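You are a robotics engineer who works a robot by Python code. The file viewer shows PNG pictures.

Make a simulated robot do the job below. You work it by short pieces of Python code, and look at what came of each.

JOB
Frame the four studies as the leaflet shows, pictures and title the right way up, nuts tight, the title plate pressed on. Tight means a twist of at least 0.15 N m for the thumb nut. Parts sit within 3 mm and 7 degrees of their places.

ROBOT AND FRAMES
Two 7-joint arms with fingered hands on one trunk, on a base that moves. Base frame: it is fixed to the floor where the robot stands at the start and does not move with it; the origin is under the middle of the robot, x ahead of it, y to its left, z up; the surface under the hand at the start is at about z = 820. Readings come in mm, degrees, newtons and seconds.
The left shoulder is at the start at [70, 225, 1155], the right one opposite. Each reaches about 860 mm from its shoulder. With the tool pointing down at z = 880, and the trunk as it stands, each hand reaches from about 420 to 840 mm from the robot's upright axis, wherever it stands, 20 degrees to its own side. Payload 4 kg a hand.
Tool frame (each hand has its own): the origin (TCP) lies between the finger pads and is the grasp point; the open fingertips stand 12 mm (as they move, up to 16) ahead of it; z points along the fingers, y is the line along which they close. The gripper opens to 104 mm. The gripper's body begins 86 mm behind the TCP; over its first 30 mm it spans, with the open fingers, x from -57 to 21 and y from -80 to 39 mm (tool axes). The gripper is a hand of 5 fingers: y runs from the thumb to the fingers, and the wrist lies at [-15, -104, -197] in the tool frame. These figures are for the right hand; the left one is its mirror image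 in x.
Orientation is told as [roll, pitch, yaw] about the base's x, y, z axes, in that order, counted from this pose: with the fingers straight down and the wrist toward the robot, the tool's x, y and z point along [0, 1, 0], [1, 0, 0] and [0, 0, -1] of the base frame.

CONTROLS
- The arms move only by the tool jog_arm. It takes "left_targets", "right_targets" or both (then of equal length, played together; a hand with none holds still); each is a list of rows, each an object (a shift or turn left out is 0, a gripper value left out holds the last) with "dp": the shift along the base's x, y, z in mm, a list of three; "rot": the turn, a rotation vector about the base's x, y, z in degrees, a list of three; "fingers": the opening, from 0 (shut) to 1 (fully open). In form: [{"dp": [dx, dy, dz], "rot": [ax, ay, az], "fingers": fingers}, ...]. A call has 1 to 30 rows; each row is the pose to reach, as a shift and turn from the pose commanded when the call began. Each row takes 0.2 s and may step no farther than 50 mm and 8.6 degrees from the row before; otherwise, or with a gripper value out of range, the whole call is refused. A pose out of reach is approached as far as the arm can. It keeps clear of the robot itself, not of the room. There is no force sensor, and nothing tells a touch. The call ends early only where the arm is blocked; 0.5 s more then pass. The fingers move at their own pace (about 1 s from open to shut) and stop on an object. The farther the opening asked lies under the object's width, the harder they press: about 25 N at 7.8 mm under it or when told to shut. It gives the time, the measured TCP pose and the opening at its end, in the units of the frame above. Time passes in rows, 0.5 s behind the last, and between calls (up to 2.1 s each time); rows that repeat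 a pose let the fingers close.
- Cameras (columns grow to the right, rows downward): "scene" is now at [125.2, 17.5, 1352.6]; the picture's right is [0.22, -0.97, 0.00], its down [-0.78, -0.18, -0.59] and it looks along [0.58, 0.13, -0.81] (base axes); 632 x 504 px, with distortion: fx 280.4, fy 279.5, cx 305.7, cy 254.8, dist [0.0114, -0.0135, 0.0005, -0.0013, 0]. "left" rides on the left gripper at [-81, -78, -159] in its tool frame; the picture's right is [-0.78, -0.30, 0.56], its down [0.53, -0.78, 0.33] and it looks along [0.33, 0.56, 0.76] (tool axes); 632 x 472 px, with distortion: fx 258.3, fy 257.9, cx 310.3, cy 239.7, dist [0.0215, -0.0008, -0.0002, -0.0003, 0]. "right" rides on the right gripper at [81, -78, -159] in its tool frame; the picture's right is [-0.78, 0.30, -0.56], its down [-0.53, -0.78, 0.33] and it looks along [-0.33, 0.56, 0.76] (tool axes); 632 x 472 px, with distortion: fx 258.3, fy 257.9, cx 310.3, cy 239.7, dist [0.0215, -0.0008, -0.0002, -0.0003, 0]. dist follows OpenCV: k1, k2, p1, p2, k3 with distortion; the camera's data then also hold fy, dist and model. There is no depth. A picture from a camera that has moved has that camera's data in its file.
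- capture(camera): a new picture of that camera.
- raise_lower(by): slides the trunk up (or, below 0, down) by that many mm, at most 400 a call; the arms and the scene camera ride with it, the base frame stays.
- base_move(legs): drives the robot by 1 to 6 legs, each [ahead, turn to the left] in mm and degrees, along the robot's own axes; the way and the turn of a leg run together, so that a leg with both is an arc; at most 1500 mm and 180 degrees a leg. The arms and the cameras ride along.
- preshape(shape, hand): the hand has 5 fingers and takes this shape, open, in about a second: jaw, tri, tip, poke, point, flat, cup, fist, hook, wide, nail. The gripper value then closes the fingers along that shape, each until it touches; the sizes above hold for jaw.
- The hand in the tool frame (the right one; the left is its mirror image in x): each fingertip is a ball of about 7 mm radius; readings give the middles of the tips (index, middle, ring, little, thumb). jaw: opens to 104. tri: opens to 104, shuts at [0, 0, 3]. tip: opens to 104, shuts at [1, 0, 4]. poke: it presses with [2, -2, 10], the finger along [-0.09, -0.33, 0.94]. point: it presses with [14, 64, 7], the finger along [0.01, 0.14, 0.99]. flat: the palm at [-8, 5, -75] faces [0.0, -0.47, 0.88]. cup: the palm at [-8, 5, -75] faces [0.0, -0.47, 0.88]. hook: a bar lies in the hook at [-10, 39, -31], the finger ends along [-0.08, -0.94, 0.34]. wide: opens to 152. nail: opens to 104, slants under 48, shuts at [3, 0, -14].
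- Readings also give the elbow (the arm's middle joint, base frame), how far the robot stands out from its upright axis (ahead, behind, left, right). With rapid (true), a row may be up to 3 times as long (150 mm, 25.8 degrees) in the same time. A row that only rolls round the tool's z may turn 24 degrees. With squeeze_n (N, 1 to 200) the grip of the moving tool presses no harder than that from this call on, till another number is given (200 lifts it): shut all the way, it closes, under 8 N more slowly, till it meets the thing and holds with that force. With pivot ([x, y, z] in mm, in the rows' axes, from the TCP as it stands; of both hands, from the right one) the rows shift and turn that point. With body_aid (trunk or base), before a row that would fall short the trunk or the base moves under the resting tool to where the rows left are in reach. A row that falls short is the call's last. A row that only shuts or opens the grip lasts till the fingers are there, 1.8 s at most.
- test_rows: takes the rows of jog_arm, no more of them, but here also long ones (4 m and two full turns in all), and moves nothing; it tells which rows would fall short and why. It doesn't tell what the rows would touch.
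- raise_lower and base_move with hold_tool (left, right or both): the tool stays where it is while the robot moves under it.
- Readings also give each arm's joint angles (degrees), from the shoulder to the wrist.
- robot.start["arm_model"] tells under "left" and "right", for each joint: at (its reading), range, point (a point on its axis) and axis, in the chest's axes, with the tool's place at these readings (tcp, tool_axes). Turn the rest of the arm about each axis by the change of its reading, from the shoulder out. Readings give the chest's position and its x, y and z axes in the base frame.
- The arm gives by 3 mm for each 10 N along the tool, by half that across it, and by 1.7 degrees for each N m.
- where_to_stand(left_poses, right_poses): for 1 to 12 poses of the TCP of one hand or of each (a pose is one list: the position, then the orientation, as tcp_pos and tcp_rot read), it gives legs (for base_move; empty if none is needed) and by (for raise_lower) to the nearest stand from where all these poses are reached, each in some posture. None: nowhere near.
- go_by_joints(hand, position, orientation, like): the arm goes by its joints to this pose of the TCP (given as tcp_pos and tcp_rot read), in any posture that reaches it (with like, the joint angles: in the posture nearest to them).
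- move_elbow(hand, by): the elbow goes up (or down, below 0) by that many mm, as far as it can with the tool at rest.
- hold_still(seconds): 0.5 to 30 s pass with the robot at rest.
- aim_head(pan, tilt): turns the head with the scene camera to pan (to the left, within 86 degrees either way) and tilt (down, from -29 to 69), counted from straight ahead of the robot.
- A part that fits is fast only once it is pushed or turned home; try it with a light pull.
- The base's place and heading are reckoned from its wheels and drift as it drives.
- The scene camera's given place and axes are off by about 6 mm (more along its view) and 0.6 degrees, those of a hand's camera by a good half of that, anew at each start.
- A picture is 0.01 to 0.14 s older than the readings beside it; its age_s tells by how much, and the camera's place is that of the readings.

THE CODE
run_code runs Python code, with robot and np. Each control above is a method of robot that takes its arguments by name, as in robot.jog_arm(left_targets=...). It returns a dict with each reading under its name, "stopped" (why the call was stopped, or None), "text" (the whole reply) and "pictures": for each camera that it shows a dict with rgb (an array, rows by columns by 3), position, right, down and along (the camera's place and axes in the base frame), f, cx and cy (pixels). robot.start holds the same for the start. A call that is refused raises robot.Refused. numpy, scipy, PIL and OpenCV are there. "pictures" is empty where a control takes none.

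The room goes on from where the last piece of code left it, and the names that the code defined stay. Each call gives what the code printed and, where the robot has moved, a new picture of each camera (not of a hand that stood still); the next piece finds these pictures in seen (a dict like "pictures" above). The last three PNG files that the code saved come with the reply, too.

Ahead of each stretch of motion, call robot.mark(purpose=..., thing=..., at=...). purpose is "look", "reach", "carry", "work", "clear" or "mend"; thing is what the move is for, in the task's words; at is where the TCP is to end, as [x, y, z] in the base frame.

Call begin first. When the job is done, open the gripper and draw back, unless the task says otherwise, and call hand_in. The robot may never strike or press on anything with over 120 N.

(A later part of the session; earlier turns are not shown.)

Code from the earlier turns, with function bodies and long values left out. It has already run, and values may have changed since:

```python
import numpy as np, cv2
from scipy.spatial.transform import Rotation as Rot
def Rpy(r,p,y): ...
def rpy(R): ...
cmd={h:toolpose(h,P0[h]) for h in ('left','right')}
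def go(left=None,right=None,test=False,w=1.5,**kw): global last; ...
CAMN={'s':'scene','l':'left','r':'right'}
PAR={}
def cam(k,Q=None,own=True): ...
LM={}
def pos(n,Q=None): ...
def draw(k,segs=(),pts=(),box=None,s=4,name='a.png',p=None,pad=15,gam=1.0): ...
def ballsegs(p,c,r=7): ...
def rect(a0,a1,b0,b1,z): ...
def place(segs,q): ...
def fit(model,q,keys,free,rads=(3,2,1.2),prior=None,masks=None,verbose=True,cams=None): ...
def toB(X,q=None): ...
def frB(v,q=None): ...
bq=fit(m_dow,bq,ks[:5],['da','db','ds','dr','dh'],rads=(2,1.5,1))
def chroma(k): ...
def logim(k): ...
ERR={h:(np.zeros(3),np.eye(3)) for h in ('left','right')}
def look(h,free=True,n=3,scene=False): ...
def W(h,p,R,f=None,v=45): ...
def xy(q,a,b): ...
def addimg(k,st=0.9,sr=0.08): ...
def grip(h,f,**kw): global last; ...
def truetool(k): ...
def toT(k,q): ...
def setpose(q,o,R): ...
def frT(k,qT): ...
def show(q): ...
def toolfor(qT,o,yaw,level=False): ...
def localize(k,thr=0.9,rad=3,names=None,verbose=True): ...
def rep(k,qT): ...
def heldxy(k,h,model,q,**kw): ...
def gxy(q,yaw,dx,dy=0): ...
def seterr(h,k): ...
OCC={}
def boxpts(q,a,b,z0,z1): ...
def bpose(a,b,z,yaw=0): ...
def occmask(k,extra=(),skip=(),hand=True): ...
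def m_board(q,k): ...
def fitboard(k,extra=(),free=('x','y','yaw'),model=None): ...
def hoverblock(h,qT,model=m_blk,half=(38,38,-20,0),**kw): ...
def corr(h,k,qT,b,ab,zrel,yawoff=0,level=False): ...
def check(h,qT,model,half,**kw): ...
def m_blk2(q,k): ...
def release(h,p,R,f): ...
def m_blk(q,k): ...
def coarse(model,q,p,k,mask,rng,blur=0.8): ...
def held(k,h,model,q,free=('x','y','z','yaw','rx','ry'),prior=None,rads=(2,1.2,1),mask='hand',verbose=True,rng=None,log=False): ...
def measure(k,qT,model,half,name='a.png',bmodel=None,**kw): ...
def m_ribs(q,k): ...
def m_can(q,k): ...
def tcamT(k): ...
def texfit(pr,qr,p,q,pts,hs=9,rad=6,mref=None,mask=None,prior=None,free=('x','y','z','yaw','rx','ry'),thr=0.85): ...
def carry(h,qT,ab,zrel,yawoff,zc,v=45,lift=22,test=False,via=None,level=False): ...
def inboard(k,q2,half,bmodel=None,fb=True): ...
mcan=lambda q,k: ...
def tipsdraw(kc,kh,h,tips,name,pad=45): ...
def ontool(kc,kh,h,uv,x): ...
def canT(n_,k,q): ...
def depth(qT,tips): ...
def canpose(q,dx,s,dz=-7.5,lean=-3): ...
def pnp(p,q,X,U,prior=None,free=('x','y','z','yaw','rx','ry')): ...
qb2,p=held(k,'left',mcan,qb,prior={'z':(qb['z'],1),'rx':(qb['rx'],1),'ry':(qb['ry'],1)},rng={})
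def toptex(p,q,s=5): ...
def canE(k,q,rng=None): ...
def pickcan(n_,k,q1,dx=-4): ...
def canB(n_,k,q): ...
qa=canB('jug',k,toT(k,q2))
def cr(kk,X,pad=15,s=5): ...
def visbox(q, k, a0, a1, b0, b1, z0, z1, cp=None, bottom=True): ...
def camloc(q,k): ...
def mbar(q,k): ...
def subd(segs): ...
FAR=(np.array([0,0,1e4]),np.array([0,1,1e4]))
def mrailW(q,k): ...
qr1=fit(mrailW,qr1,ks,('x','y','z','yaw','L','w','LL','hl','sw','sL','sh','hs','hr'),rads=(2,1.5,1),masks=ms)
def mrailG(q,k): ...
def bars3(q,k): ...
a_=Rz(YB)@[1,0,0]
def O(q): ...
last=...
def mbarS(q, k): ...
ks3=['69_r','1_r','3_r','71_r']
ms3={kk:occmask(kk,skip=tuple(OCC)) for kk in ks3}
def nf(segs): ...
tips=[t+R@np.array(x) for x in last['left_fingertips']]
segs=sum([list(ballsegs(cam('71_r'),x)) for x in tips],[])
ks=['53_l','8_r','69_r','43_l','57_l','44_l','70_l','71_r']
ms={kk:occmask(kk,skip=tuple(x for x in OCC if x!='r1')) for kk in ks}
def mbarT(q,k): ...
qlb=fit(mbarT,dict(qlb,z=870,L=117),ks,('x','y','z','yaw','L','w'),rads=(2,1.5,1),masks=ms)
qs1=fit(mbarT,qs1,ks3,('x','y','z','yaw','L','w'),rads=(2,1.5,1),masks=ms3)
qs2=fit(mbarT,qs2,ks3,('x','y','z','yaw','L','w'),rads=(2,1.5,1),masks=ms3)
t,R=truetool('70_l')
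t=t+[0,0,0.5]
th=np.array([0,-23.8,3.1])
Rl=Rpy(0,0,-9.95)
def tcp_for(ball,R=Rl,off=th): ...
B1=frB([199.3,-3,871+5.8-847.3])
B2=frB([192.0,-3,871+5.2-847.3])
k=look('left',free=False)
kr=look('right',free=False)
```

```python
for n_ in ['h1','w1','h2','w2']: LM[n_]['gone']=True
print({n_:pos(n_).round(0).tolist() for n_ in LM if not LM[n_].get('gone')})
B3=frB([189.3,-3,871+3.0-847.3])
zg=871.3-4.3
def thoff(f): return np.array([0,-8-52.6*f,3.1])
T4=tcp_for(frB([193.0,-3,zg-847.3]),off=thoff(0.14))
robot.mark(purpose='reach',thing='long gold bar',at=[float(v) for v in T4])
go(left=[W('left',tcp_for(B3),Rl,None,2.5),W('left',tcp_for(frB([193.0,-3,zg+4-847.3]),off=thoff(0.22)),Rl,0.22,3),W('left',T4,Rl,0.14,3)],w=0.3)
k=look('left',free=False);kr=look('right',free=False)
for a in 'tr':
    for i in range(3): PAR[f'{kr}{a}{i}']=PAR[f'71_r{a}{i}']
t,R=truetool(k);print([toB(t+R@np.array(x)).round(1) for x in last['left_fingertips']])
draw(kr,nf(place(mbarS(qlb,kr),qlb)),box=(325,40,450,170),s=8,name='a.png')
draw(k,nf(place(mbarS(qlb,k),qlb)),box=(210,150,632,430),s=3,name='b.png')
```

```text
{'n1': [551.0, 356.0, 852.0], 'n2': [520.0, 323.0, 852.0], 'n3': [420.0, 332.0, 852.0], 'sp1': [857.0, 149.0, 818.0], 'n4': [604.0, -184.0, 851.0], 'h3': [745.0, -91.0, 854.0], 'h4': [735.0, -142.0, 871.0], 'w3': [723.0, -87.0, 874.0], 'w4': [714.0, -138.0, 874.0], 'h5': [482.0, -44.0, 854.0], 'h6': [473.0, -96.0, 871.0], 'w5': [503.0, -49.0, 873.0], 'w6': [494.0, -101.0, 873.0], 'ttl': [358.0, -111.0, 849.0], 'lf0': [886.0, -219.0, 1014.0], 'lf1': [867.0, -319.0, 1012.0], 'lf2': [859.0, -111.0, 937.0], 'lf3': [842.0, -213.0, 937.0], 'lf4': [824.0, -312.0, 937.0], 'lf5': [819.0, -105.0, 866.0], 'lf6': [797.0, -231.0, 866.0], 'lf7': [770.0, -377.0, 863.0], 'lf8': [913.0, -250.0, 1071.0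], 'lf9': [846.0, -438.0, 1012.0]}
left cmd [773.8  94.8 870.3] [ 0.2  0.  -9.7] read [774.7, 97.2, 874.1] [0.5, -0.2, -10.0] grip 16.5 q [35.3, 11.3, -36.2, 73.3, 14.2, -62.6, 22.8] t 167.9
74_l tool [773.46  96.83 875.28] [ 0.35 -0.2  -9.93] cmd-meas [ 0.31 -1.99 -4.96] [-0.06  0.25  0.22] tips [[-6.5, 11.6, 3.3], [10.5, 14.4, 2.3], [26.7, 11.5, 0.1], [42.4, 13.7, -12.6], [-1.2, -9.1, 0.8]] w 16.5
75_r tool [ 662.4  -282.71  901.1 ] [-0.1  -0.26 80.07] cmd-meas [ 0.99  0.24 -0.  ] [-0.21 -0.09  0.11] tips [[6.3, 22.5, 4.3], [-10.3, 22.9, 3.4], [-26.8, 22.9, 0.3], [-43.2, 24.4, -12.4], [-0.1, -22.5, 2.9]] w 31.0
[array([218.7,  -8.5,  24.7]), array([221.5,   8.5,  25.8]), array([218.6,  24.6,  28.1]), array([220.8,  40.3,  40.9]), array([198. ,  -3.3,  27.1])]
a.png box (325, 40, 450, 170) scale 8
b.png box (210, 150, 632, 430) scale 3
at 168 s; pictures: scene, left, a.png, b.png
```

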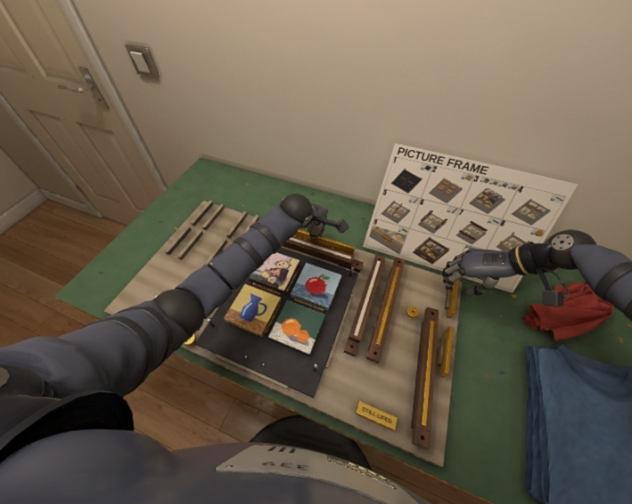

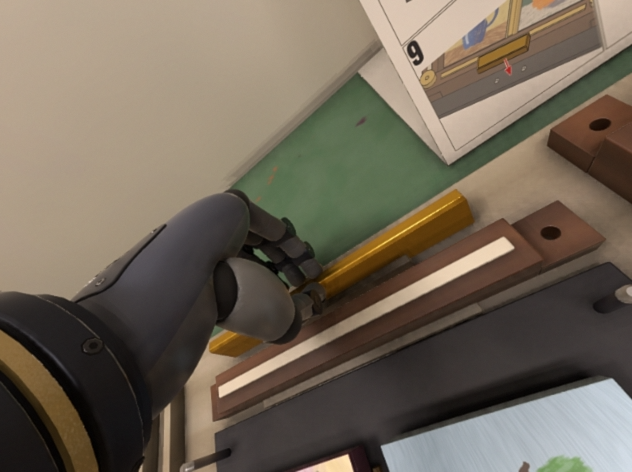

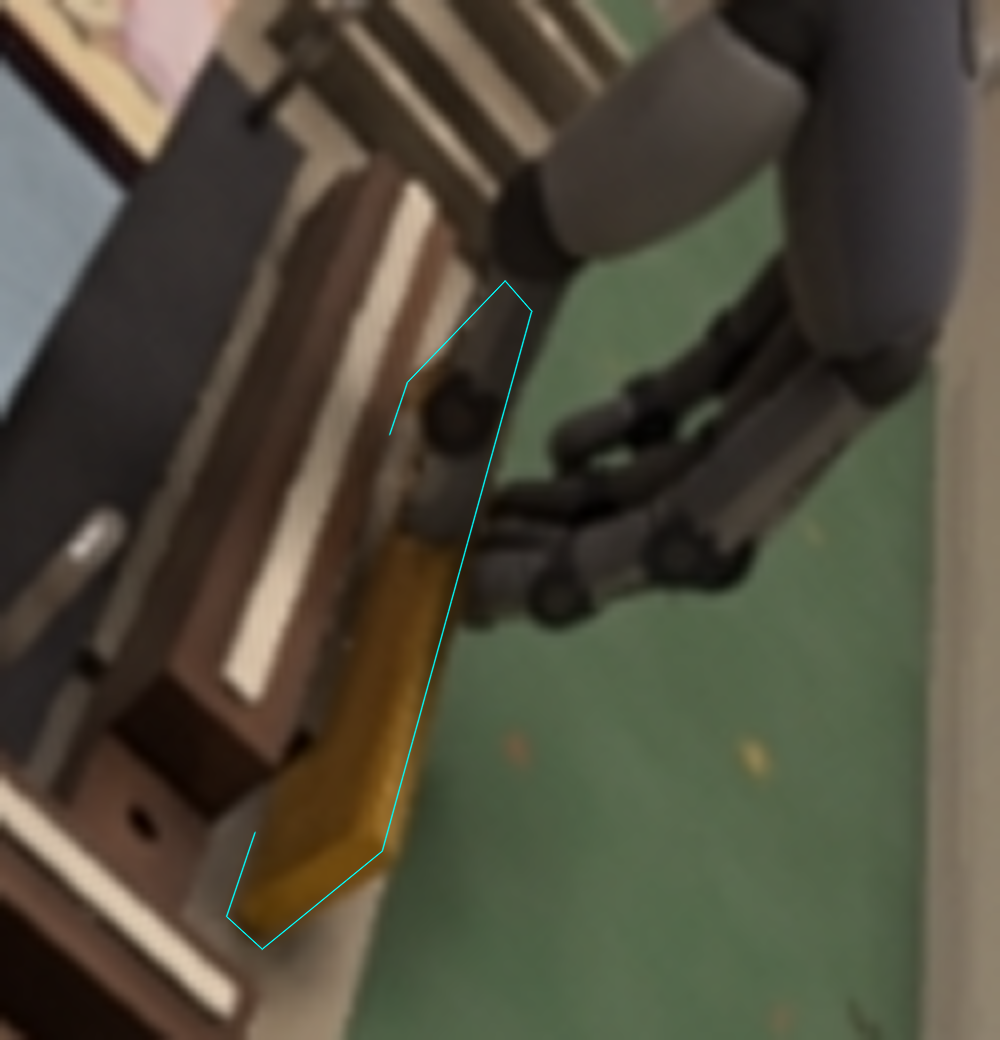

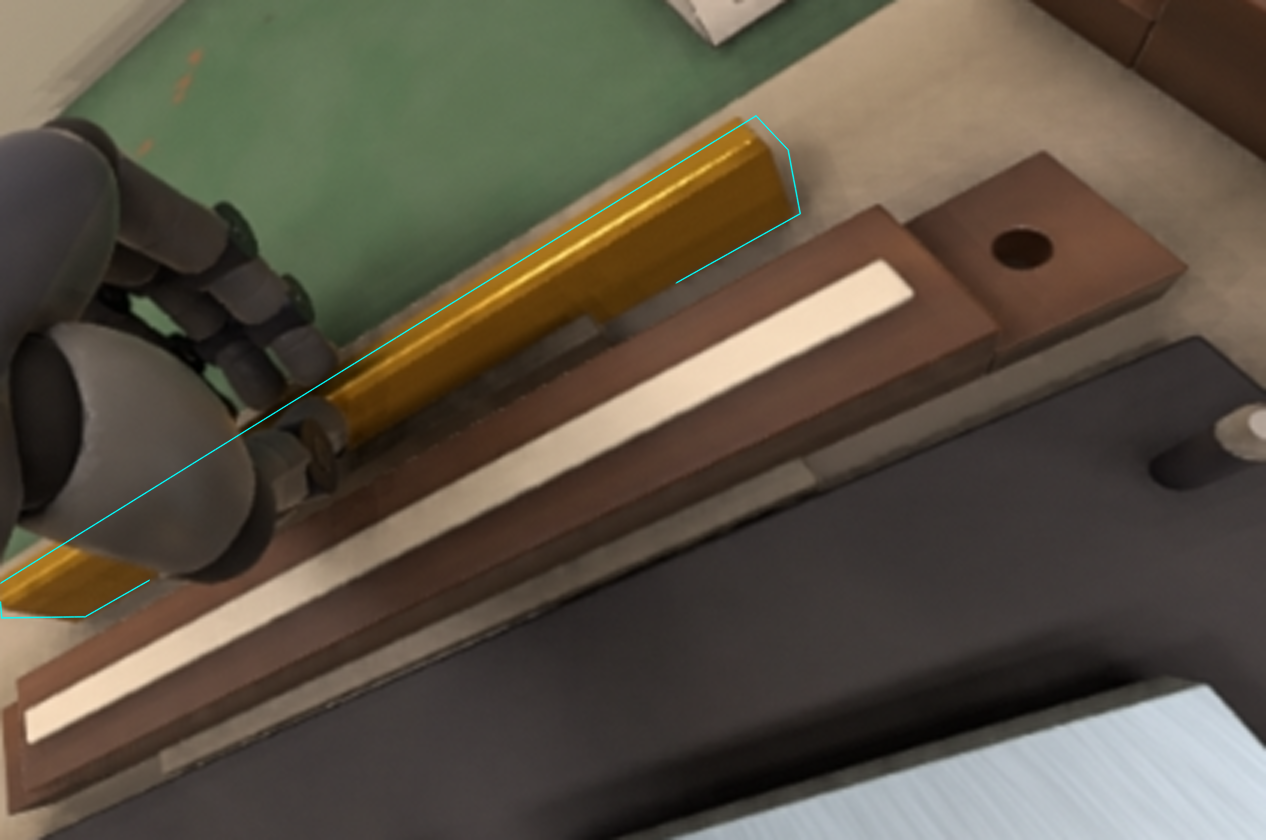

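```python
T5=tcp_for(frB([194.0,-3,871.3+9-847.3]),off=thoff(0.2))
robot.mark(purpose='mend',thing='long gold bar',at=[float(v) for v in T5])
go(left=[W('left',T5,Rl,0.2,5)],w=0.3)
k=look('left',free=False);kr=look('right',free=False)
for a in 'tr':
    for i in range(3): PAR[f'{kr}{a}{i}']=PAR[f'71_r{a}{i}']
localize(k)
m={k:occmask(k,skip=tuple(OCC))}
qn=dict(qr1,x=qr1['x']-6.5*a_[0],y=qr1['y']-6.5*a_[1])
qn=fit(mrailW,qn,[k],('x','y','z','yaw'),rads=(3,2,1),masks=m);print(toB(O(qn)))
t,R=truetool(k);print([toB(t+R@np.array(x)).round(1) for x in last['left_fingertips']])
draw(kr,nf(place(mbarS(qlb,kr),qlb))+sum([list(ballsegs(cam(kr),t+R@np.array(x))) for x in last['left_fingertips']],[]),box=(325,40,450,170),s=8,name='a.png')
draw(k,nf(place(mbarS(qlb,k),qlb)+place(mrailW(qn,k),qn))+sum([list(ballsegs(cam(k),t+R@np.array(x))) for x in last['left_fingertips']],[]),box=(210,150,632,430),s=3,name='b.png')
```

```text
left cmd [777.9  94.1 883.6] [ 0.2  0.  -9.7] read [780.1, 95.9, 884.9] [0.4, 0.0, -10.0] grip 20.2 q [36.4, 11.2, -36.0, 73.5, 14.8, -64.1, 22.4] t 169.2
76_l tool [779.14  95.26 884.38] [ 0.42  0.01 -9.96] cmd-meas [-1.28 -1.14 -0.76] [-0.16  0.05  0.25] tips [[-5.7, 14.8, 2.8], [11.6, 15.7, 3.0], [27.3, 16.6, 0.0], [42.9, 19.2, -12.7], [-0.7, -13.5, 1.8]] w 20.2
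77_r tool [ 662.83 -284.16  901.82] [-0.06 -0.32 80.06] cmd-meas [ 0.57  1.69 -0.72] [-0.27 -0.12  0.13] tips [[6.3, 22.5, 4.3], [-10.3, 22.9, 3.4], [-26.8, 22.9, 0.3], [-43.2, 24.4, -12.4], [-0.1, -22.5, 2.9]] w 31.0
no landmarks
{'x': (738.75, 0.04), 'y': (95.93, 0.1), 'z': (865.46, 0.23), 'yaw': (80.11, 0.01)} {'76_l': (600, 0.23)}
[173.10030075  -8.94303184  18.15914038]
[array([227.8,  -8.3,  34.2]), array([228.7,   9. ,  34.2]), array([229.6,  24.7,  37.3]), array([232.2,  40.2,  50.1]), array([199.5,  -3.3,  35.3])]
a.png box (325, 40, 450, 170) scale 8
b.png box (210, 150, 632, 430) scale 3
at 169 s; pictures: scene, left, a.png, b.png
```

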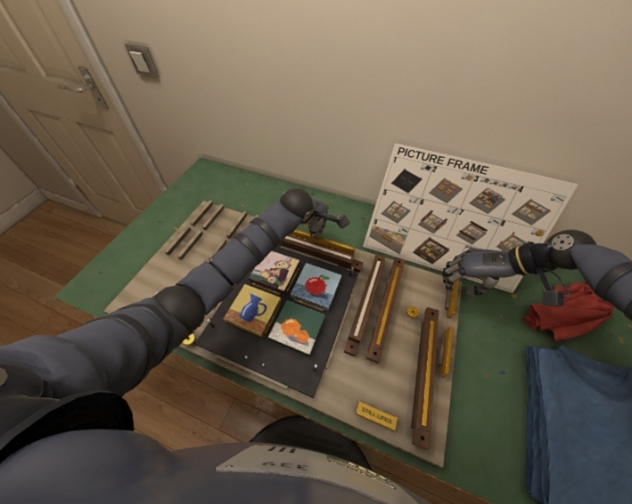

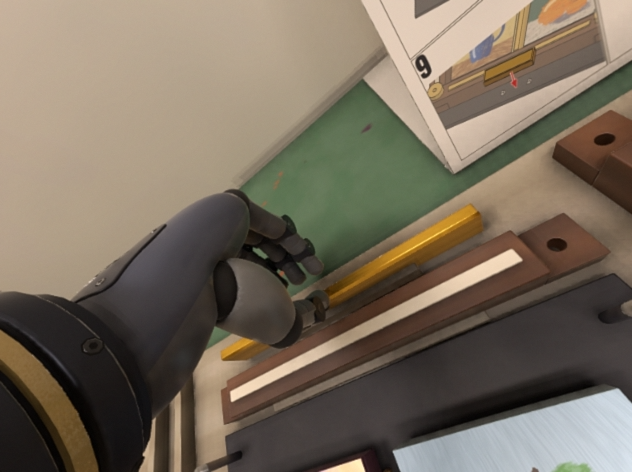

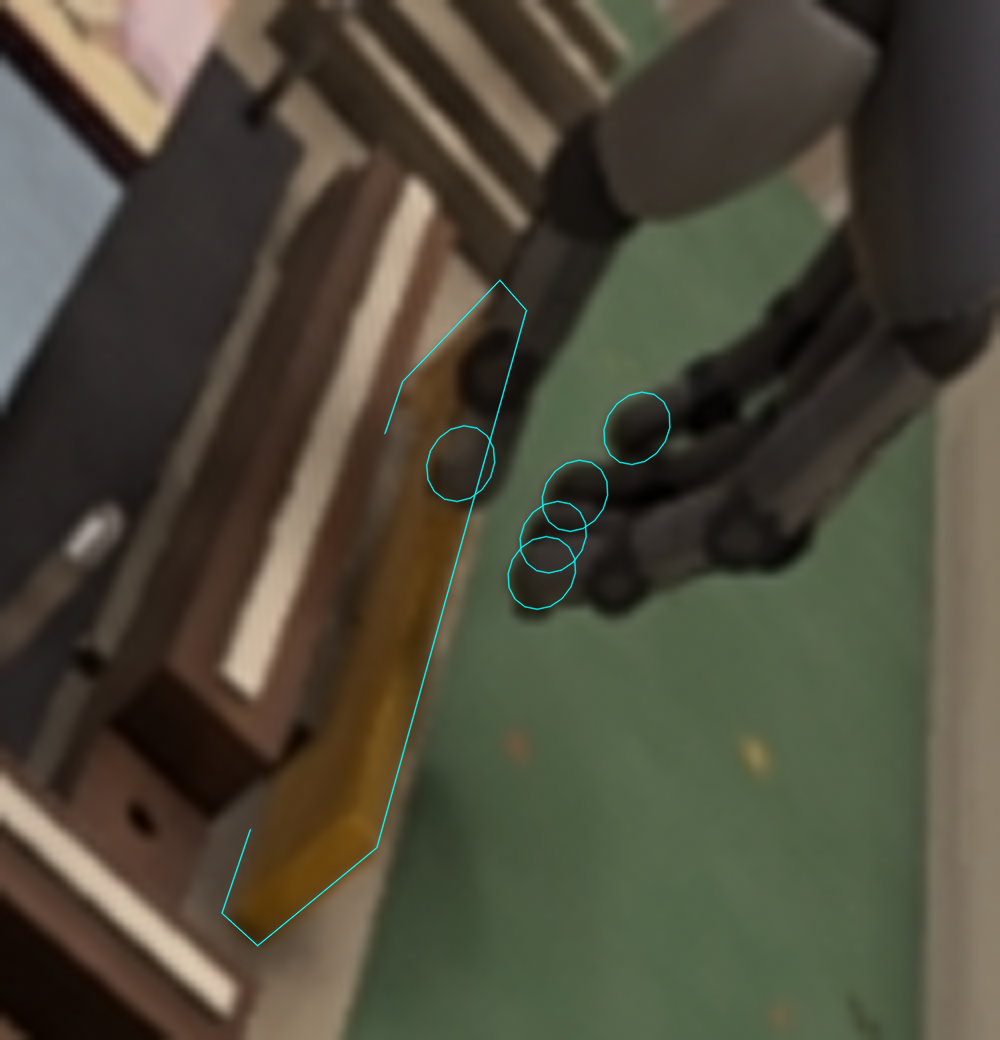

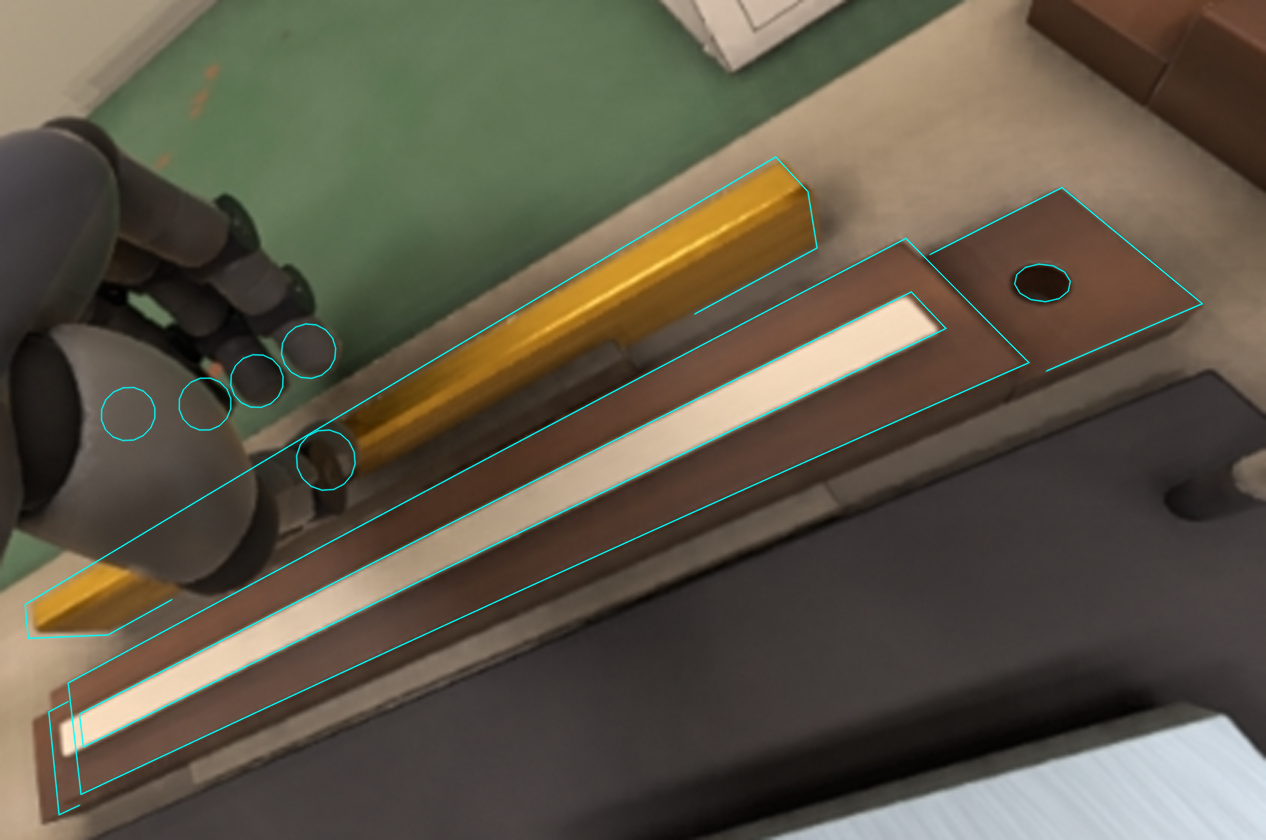

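```python
qn=fit(mrailW,dict(qn,z=870.2,x=737.3,y=98.6),[k],('x','y','yaw'),rads=(3,2,1),masks=m);print(toB(O(qn)))
p0=cmd['left'][0]-5.5*a_
robot.mark(purpose='reach',thing='long gold bar',at=[float(v) for v in p0+[0,0,-15.3]])
go(left=[(p0+[0,0,-1],None,None,4),(p0+[0,0,-15.3],None,None,4)],w=0.3)
k=look('left',free=False);kr=look('right',free=False)
for a in 'tr':
    for i in range(3): PAR[f'{kr}{a}{i}']=PAR[f'71_r{a}{i}']
t,R=truetool(k);print([toB(t+R@np.array(x)).round(1) for x in last['left_fingertips']])
draw(kr,nf(place(mbarS(qlb,kr),qlb))+sum([list(ballsegs(cam(kr),t+R@np.array(x))) for x in last['left_fingertips']],[]),box=(325,40,450,170),s=8,name='a.png')
draw(k,nf(place(mbarS(qlb,k),qlb)+place(mrailW(qn,k),qn)),box=(210,150,632,430),s=3,name='b.png')
```

```text
{'x': (737.89, 0.02), 'y': (97.88, 0.03), 'yaw': (80.11, 0.01)} {'76_l': (638, 0.25)}
[171.91921893  -7.17566317  22.9       ]
left cmd [772.4  95.1 868.3] [ 0.2  0.  -9.7] read [777.1, 96.3, 872.0] [0.3, -0.1, -10.0] grip 19.9 q [35.2, 11.2, -36.1, 72.9, 14.2, -62.3, 22.6] t 170.9
78_l tool [775.96  95.75 870.4 ] [ 0.32 -0.18 -9.99] cmd-meas [-3.52 -0.68 -2.09] [-0.03  0.23  0.28] tips [[-5.8, 17.1, 3.5], [11.2, 17.7, 4.4], [27.5, 18.5, 0.5], [42.9, 20.7, -12.3], [0.2, -14.1, 1.6]] w 19.9
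79_r tool [ 662.91 -284.42  901.63] [-0.05 -0.34 80.05] cmd-meas [ 0.49  1.95 -0.52] [-0.29 -0.13  0.13] tips [[6.3, 22.5, 4.3], [-10.3, 22.9, 3.4], [-26.8, 22.9, 0.3], [-43.2, 24.4, -12.4], [-0.1, -22.5, 2.9]] w 31.0
[array([226.9,  -8.5,  19.6]), array([227.5,   8.5,  18.8]), array([228.3,  24.8,  22.8]), array([230.5,  40.1,  35.7]), array([195.7,  -2.5,  21.5])]
a.png box (325, 40, 450, 170) scale 8
b.png box (210, 150, 632, 430) scale 3
at 171 s; pictures: scene, left, a.png, b.png
```

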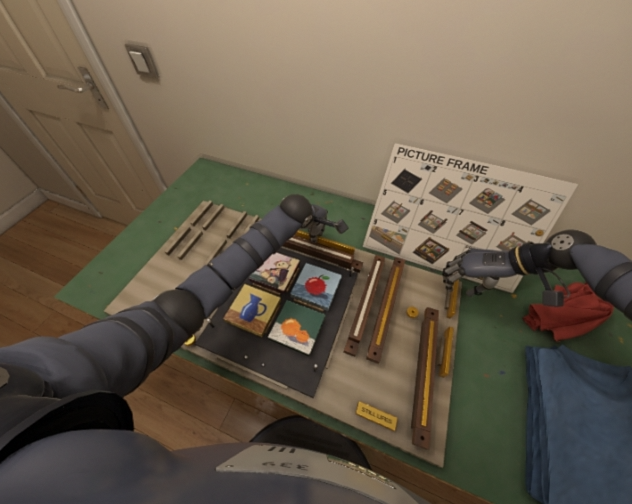

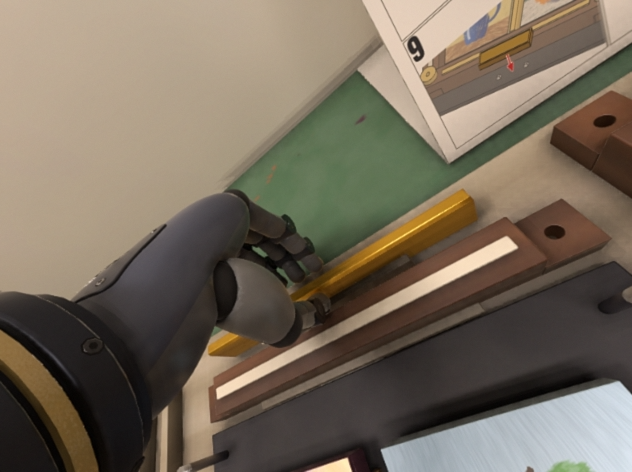

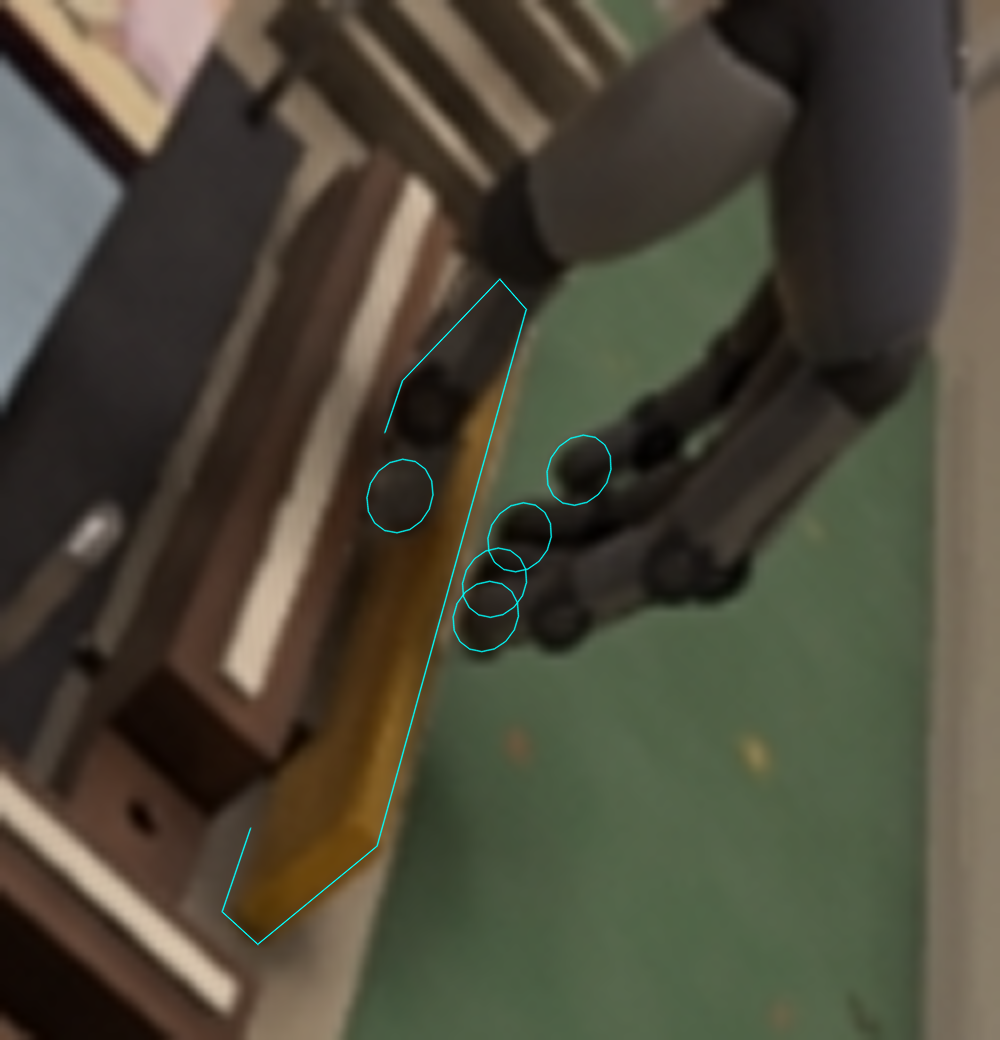

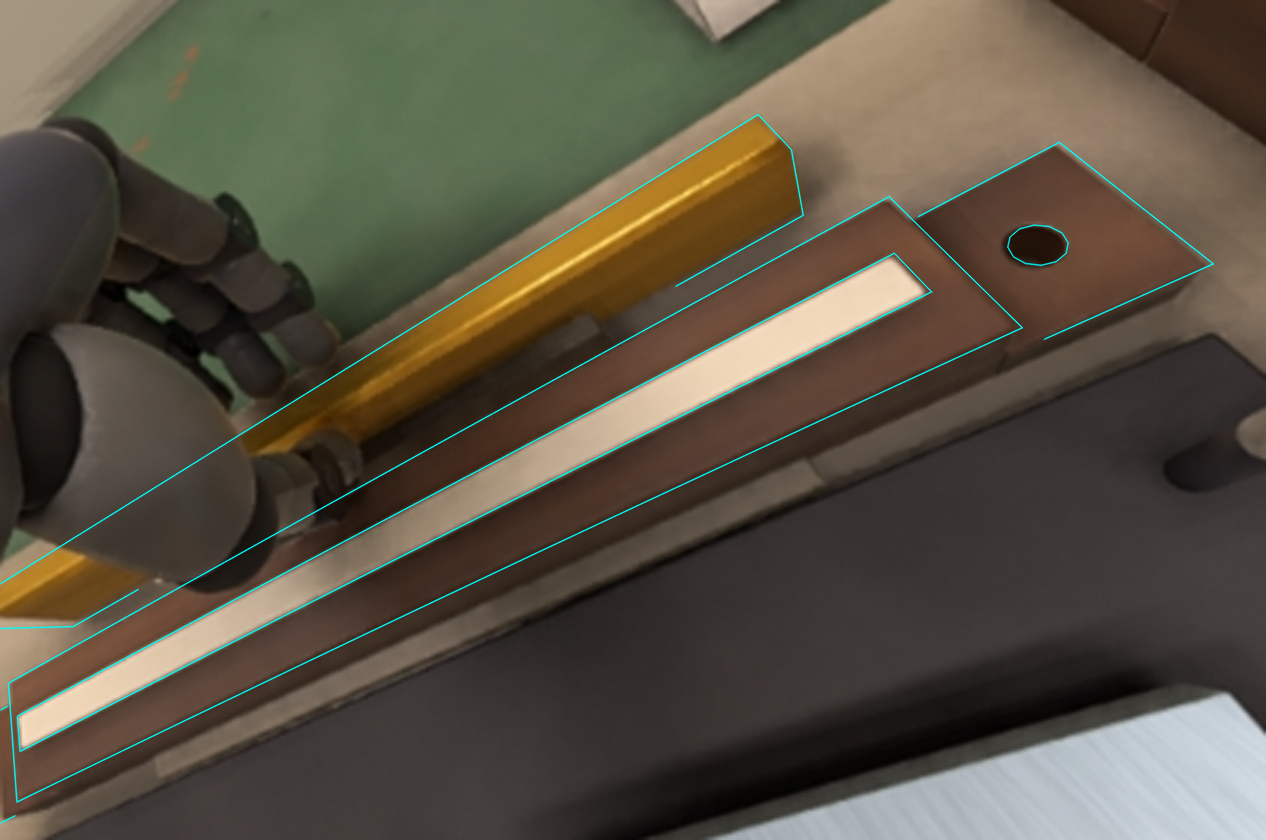

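```python
grip('left',0.0)
k=look('left',free=False);kr=look('right',free=False)
for a in 'tr':
    for i in range(3): PAR[f'{kr}{a}{i}']=PAR[f'71_r{a}{i}']
t,R=truetool(k);print([toB(t+R@np.array(x)).round(1) for x in last['left_fingertips']])
draw(kr,nf(place(mbarS(qlb,kr),qlb))+sum([list(ballsegs(cam(kr),t+R@np.array(x))) for x in last['left_fingertips']],[]),box=(325,40,450,170),s=8,name='a.png')
draw(k,nf(place(mbarS(qlb,k),qlb)+place(mrailW(qn,k),qn)),box=(190,150,612,430),s=3,name='b.png')
```

```text
left grip 5.5 [[-8.3, 9.3, 3.8], [10.1, 10.8, 3.2], [28.1, 11.0, 0.5], [43.5, 7.1, -12.6], [-1.4, -9.3, 1.9]] [774.2, 97.3, 868.4] None t 172.2
80_l tool [773.72  97.86 868.65] [  0.45  -0.08 -10.06] cmd-meas [-1.28 -2.79 -0.34] [-0.18  0.15  0.35] tips [[-8.3, 9.3, 3.8], [10.1, 10.8, 3.2], [28.1, 11.0, 0.5], [43.5, 7.1, -12.6], [-1.4, -9.3, 1.9]] w 5.5
81_r tool [ 662.83 -283.85  901.92] [-0.06 -0.32 80.07] cmd-meas [ 0.57  1.39 -0.82] [-0.27 -0.12  0.12] tips [[6.3, 22.5, 4.3], [-10.3, 22.9, 3.4], [-26.8, 22.9, 0.3], [-43.2, 24.4, -12.4], [-0.1, -22.5, 2.9]] w 31.0
[array([216.5,  -9.3,  17.5]), array([218. ,   9.1,  18.2]), array([218.3,  27.1,  21.1]), array([214.4,  42.4,  34.3]), array([197.9,  -2.4,  19.4])]
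a.png box (325, 40, 450, 170) scale 8
b.png box (190, 150, 612, 430) scale 3
at 172 s; pictures: scene, left, a.png, b.png
```

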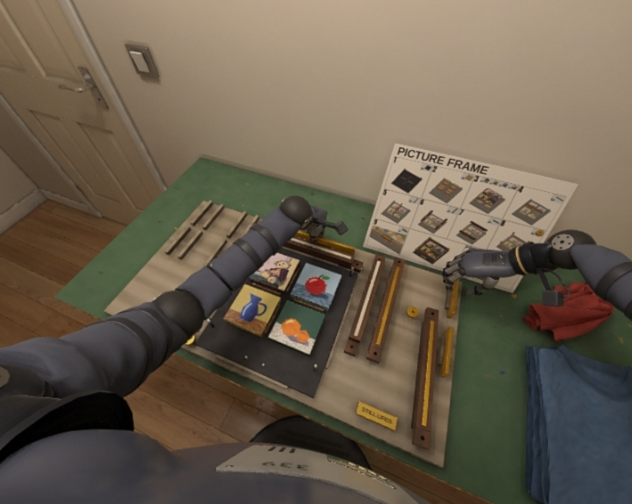

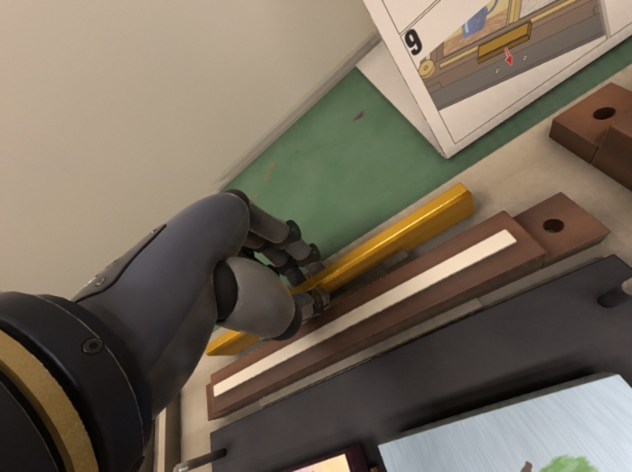

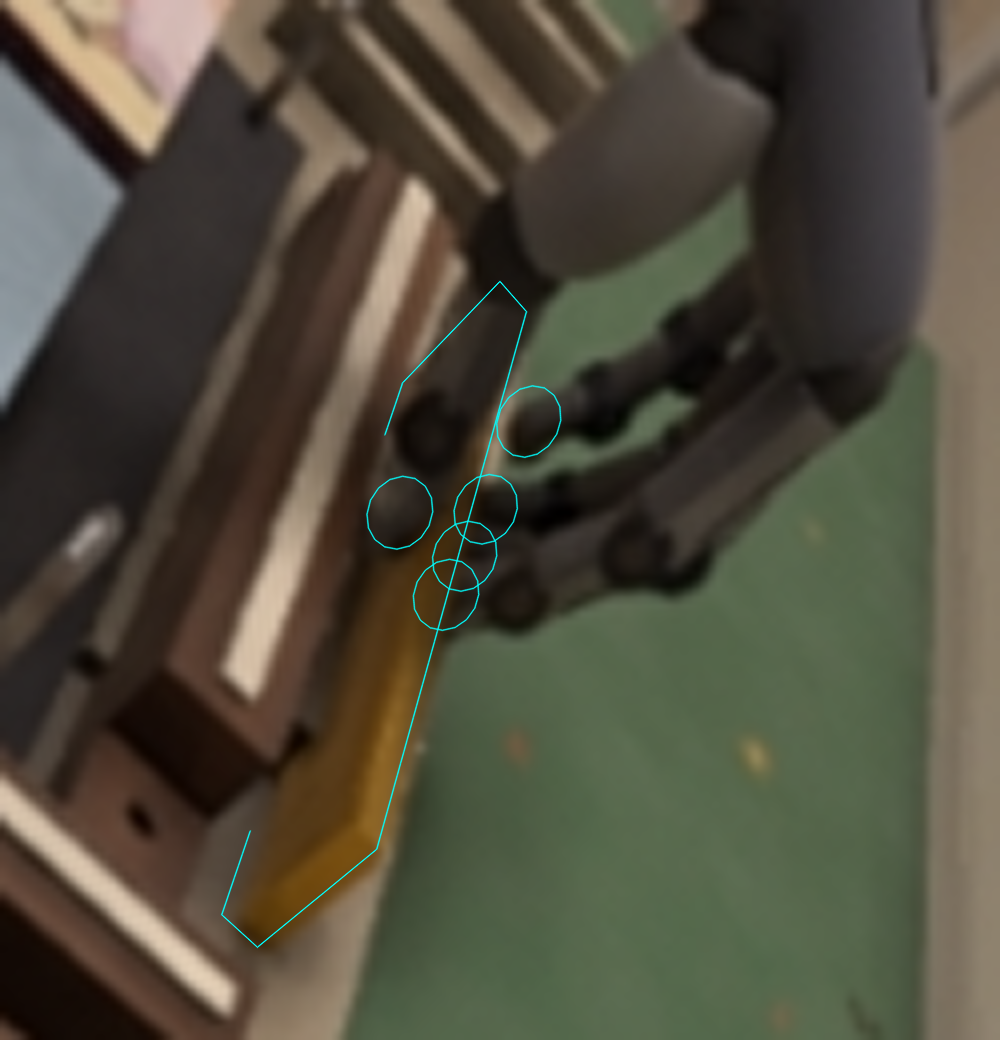

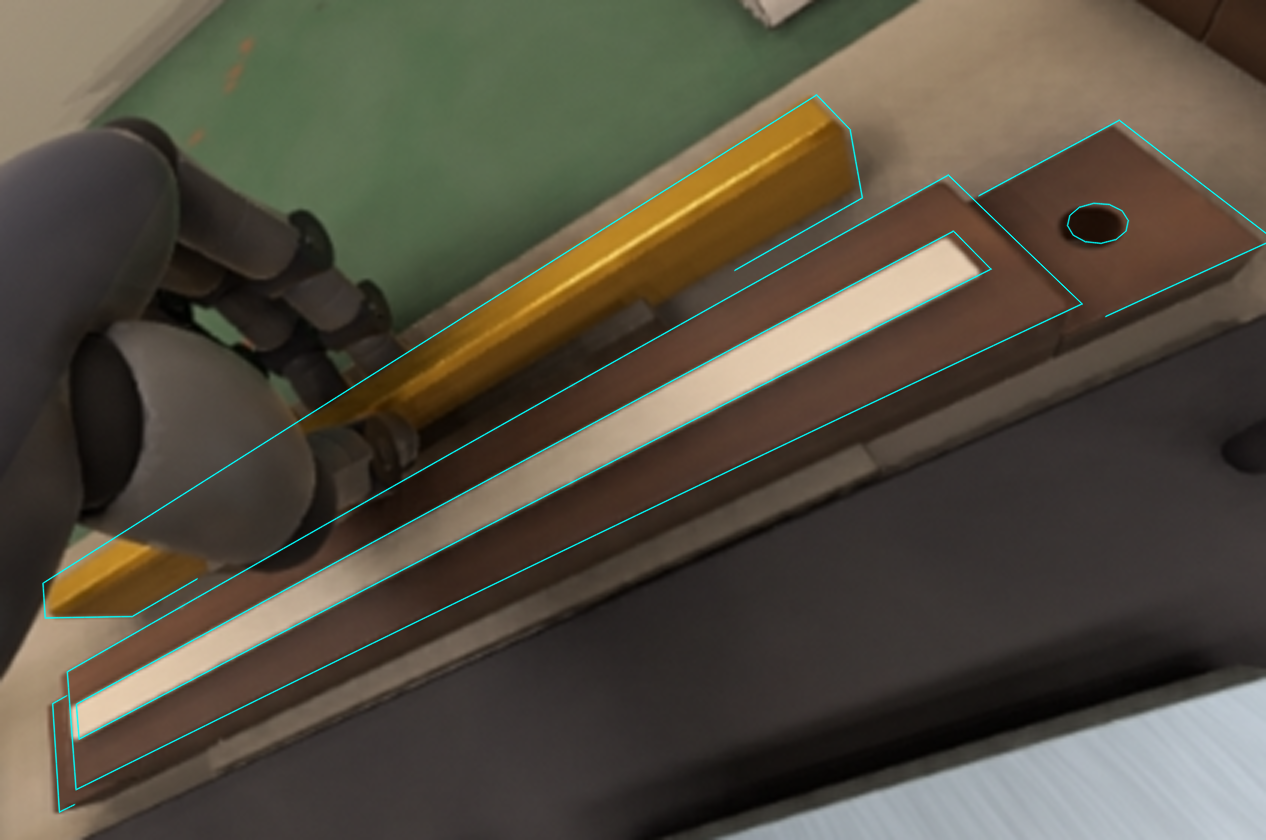

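```python
qT_lb=toT('80_l',dict(qlb,x=774.3,y=97.85+1.3));print(qT_lb)
def chamf(q,c=1.6):
    L,w,H=q['L'],q['w'],q['H']
    return subd(rect(-L+c,L-c,-w+c,w-c,0))
def mtop(q,k): return subd(rect(-q['L'],q['L'],-q['w'],q['w'],0))
qa=fit(mtop,dict(qs2,z=870,L=54.5,w=3.4,x=519.3,y=-257),['1_r','3_r','71_r','75_r'],('x','y','z','yaw','L','w'),rads=(2,1.2,1))
def full(q,k): return list(place(subd(visbox(q,k,-q['L'],q['L'],-q['w'],q['w'],-q['H'],0)),q))
qb2=dict(qa,L=qa['L']+1.2,w=5,H=qa['z']-839)
draw('71_r',list(place(mtop(qa,0),qa))+full(qb2,'71_r'),box=(100,170,200,260),s=10,name='a.png')
draw('1_r',list(place(mtop(qa,0),qa))+full(qb2,'1_r'),box=(50,420,120,472),s=10,name='b.png')
draw('69_r',list(place(mtop(qa,0),qa))+full(qb2,'69_r'),box=(235,275,305,380),s=10,name='c.png')
```

```text
{'x': np.float64(0.34585821613347595), 'y': np.float64(1.3941357910643488), 'z': np.float64(2.6346151761277885), 'yaw': np.float64(90.10532124645057), 'rx': np.float64(0.07795646638565264), 'ry': np.float64(0.453784033179888), 'L': 118.3, 'w': 5.0, 'H': 32}
Traceback (most recent call last):
  File "code104", line 6, in <module>
    qa=fit(mtop,dict(qs2,z=870,L=54.5,w=3.4,x=519.3,y=-257),['1_r','3_r','71_r','75_r'],('x','y','z','yaw','L','w'),rads=(2,1.2,1))
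  File "code22", line 58, in fit
    so=least_squares(res,[q[a] for a in free],diff_step=None,x_scale=1.0);q.update(zip(free,map(float,so.x)))
  File "code22", line 53, in res
    sg=np.array(place(model(qq,k),qq));i=e[:,0].astype(int);X=sg[i,0]+e[:,1:2]*(sg[i,1]-sg[i,0])
                                                              ~~^^^^^
IndexError: index 4 is out of bounds for axis 0 with size 4
at 172 s; pictures: none, as the robot has not moved
```

```python
def full(q,k): return list(place(subd(visbox(q,k,-q['L'],q['L'],-q['w'],q['w'],-q['H'],0)),q))
qb2=dict(qs2,x=518.6,y=-256.9,z=871,L=56.3,w=5,H=32)
draw('71_r',full(qb2,'71_r'),box=(100,170,200,260),s=10,name='a.png')
draw('1_r',full(qb2,'1_r'),box=(50,420,120,472),s=10,name='b.png')
draw('69_r',full(qb2,'69_r'),box=(235,275,305,380),s=10,name='c.png')
```

```text
a.png box (100, 170, 200, 260) scale 10
b.png box (50, 420, 120, 472) scale 10
c.png box (235, 275, 305, 380) scale 10
at 172 s; pictures: a.png, b.png, c.png
```

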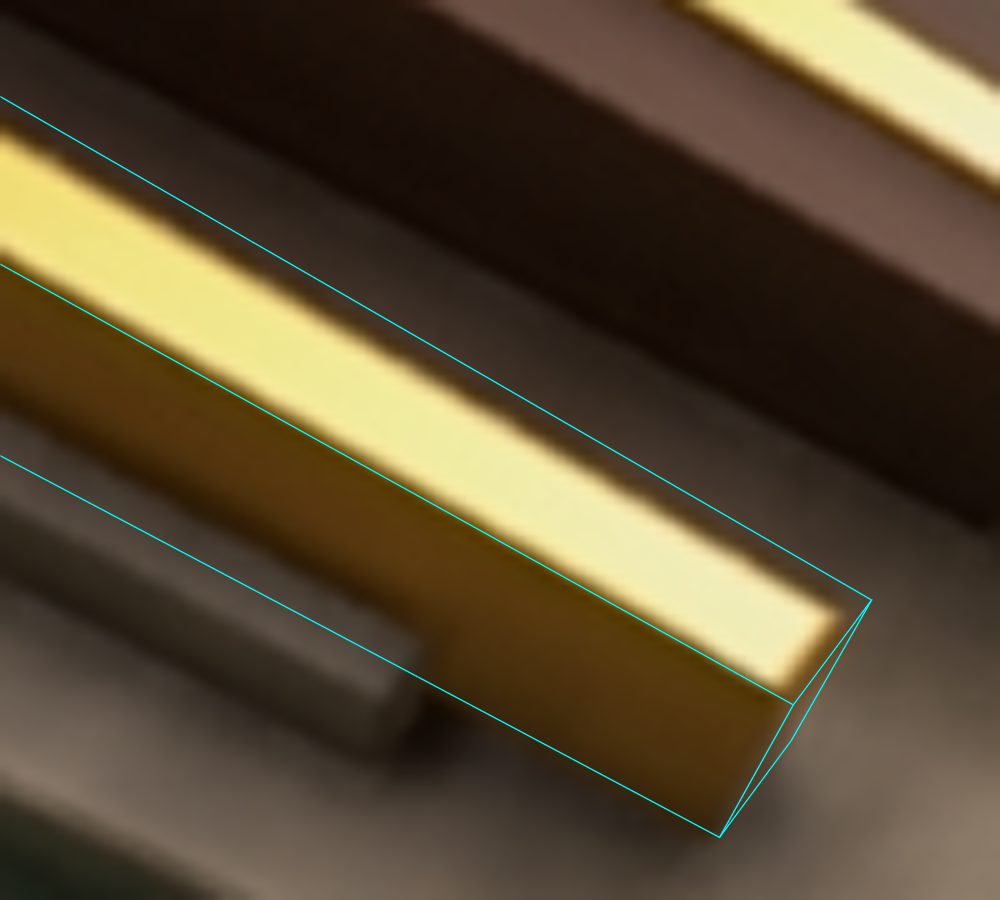

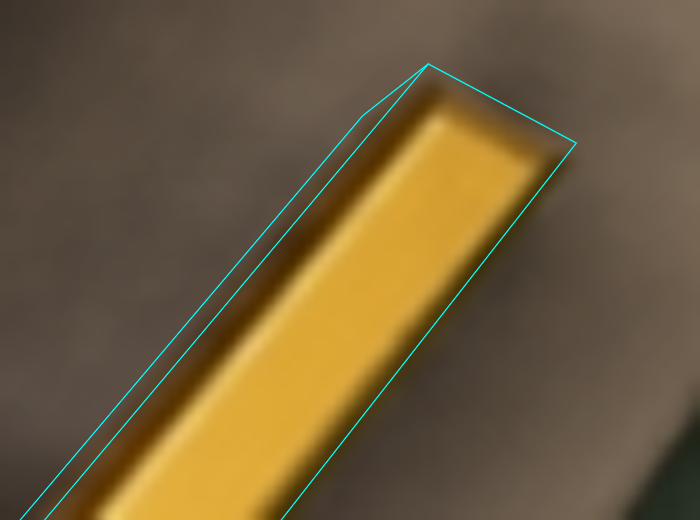

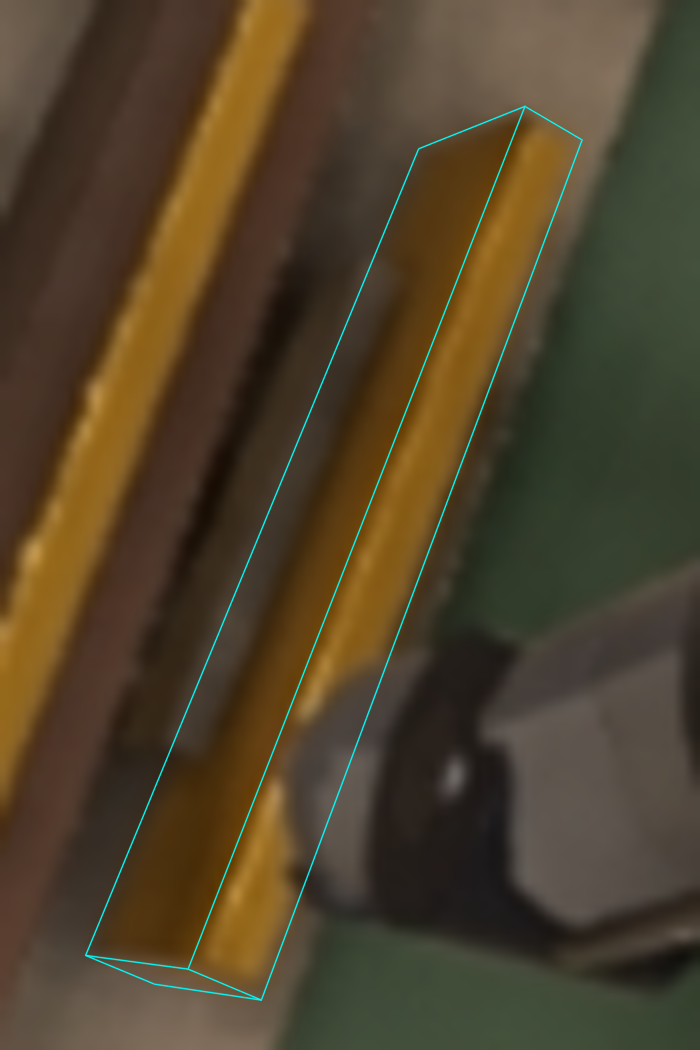

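```python
def mtopS(q,k): return subd(rect(-q['L']+1.3,q['L']-1.3,-3.75,3.75,0))
qs2=fit(mtopS,dict(qb2,z=870.6),['1_r','3_r','71_r'],('x','y','yaw'),rads=(1.5,1))
qs1=fit(mtopS,dict(qb2,x=666,y=-282.6,z=870.6),['1_r','3_r','71_r'],('x','y','yaw'),rads=(1.5,1),masks=ms3)
q71=fit(mtopS,qs1,['71_r'],('x','y'),rads=(1.5,1),masks=ms3)
seterr('right','71_r');print(ERR['right'][0])
ERR['left']=(np.array([-1.0,-1.2,-0.3]),Rot.from_rotvec([-0.1,0.1,0.25],degrees=True).as_matrix())
print(qT_lb, frT('80_l',qT_lb))
def target(k,qT,ab,zrel,yawoff,b=None,level=True):
    return corr(CAMN[k[-1]],k,qT,b or bq,ab,zrel,yawoff,level)
pH,RH=target('80_l',qT_lb,(0,0),32+29,90);print(pH,rpy(RH))
```

```text
{'x': (518.24, 0.06), 'y': (-257.47, 0.03), 'yaw': (-9.86, 0.04)} {'1_r': (49, 0.24), '3_r': (29, 0.14), '71_r': (193, 0.39)}
{'x': (666.63, 0.09), 'y': (-283.44, 0.03), 'yaw': (-9.9, 0.05)} {'1_r': (115, 0.14), '3_r': (111, 0.13), '71_r': (76, 0.32)}
{'x': (666.42, 0.18), 'y': (-283.41, 0.07)} {'71_r': (79, 0.33)}
[ 0.71465071  2.04745793 -0.23081285]
{'x': np.float64(0.34585821613347595), 'y': np.float64(1.3941357910643488), 'z': np.float64(2.6346151761277885), 'yaw': np.float64(90.10532124645057), 'rx': np.float64(0.07795646638565264), 'ry': np.float64(0.453784033179888), 'L': 118.3, 'w': 5.0, 'H': 32} {'x': np.float64(774.3), 'y': np.float64(99.14999999999999), 'z': np.float64(871.3), 'yaw': np.float64(80.04407855969264), 'rx': np.float64(6.3611093629270335e-15), 'ry': np.float64(1.2722218725854067e-14), 'L': 118.3, 'w': 5.0, 'H': 32}
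[567.94681411 130.56792175 905.31604263] [ 0.24685128  0.0370003  -9.70772024]
at 172 s; pictures: none, as the robot has not moved
```

```python
p0=cmd['left'][0].copy()
pg=O(qs1)+[0,0,-2.0]
L=[(p0+[0,0,12],None,None,6),(p0+[-3,0,50],None,None,20),(pH+[40,-7,14],RH,None,40),(pH,RH,None,20)]
Rr=[W('right',pg,80.1,0.3,10)]
robot.mark(purpose='carry',thing='long gold bar',at=[float(v) for v in pH])
go(left=L,right=Rr,w=1.0)
k=look('left',scene=True);kr=look('right',free=False);localize(k);localize(kr)
draw(k,full(frT(k,qT_lb),k)+list(place(m_ribs(bq,k),bq)),name='a.png',s=3)
draw(kr,full(qs1,kr),name='b.png',s=6,pad=30)
```

```text
left cmd [567.9 130.6 905.3] [ 0.2  0.  -9.7] read [567.5, 133.6, 906.1] [0.3, 0.2, -9.9] grip 4.4 q [7.4, 28.9, -34.5, 123.1, 8.3, -79.5, 34.6] t 175.0
right cmd [ 667.3 -281.4  868.4] [-0.1  0.1 80.2] read [668.4, -282.8, 868.1] [-0.4, 0.2, 80.1] grip 31.0 q [56.8, 50.3, -79.6, 70.0, 114.3, -54.6, -79.2] t 175.0
82_l tool [567.74 132.41 906.22] [ 0.22  0.22 -9.84] cmd-meas [ 0.21 -1.84 -0.9 ] [-0.01 -0.19  0.13] tips [[-4.2, 11.6, 4.2], [10.9, 8.9, 4.1], [27.7, 6.8, 0.4], [43.5, 7.1, -12.6], [-1.3, -7.8, 2.6]] w 4.4
83_r tool [ 668.54 -281.82  867.73] [-0.24  0.16 80.2 ] cmd-meas [-1.2   0.42  0.64] [ 0.03  0.12 -0.  ] tips [[6.3, 22.5, 4.3], [-10.3, 22.9, 3.4], [-26.8, 22.9, 0.3], [-43.2, 24.4, -12.4], [-0.1, -22.5, 2.9]] w 31.0
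82_l loc [-0.06  0.41 -0.01  0.01 -0.01  0.03] [0.43 0.56 0.46] ['n1', 'sp1'] 0.05
83_r loc [-0.32 -1.25  1.19 -0.02 -0.07 -0.06] [0.34 0.4  0.41] ['sp1', 'n4', 'h3', 'h4', 'w4', 'lf2', 'lf5'] 0.21
a.png box [187, 167, 489, 439] scale 3
b.png box [187, 211, 385, 358] scale 5
at 175 s; pictures: scene, right, left, a.png, b.png
```

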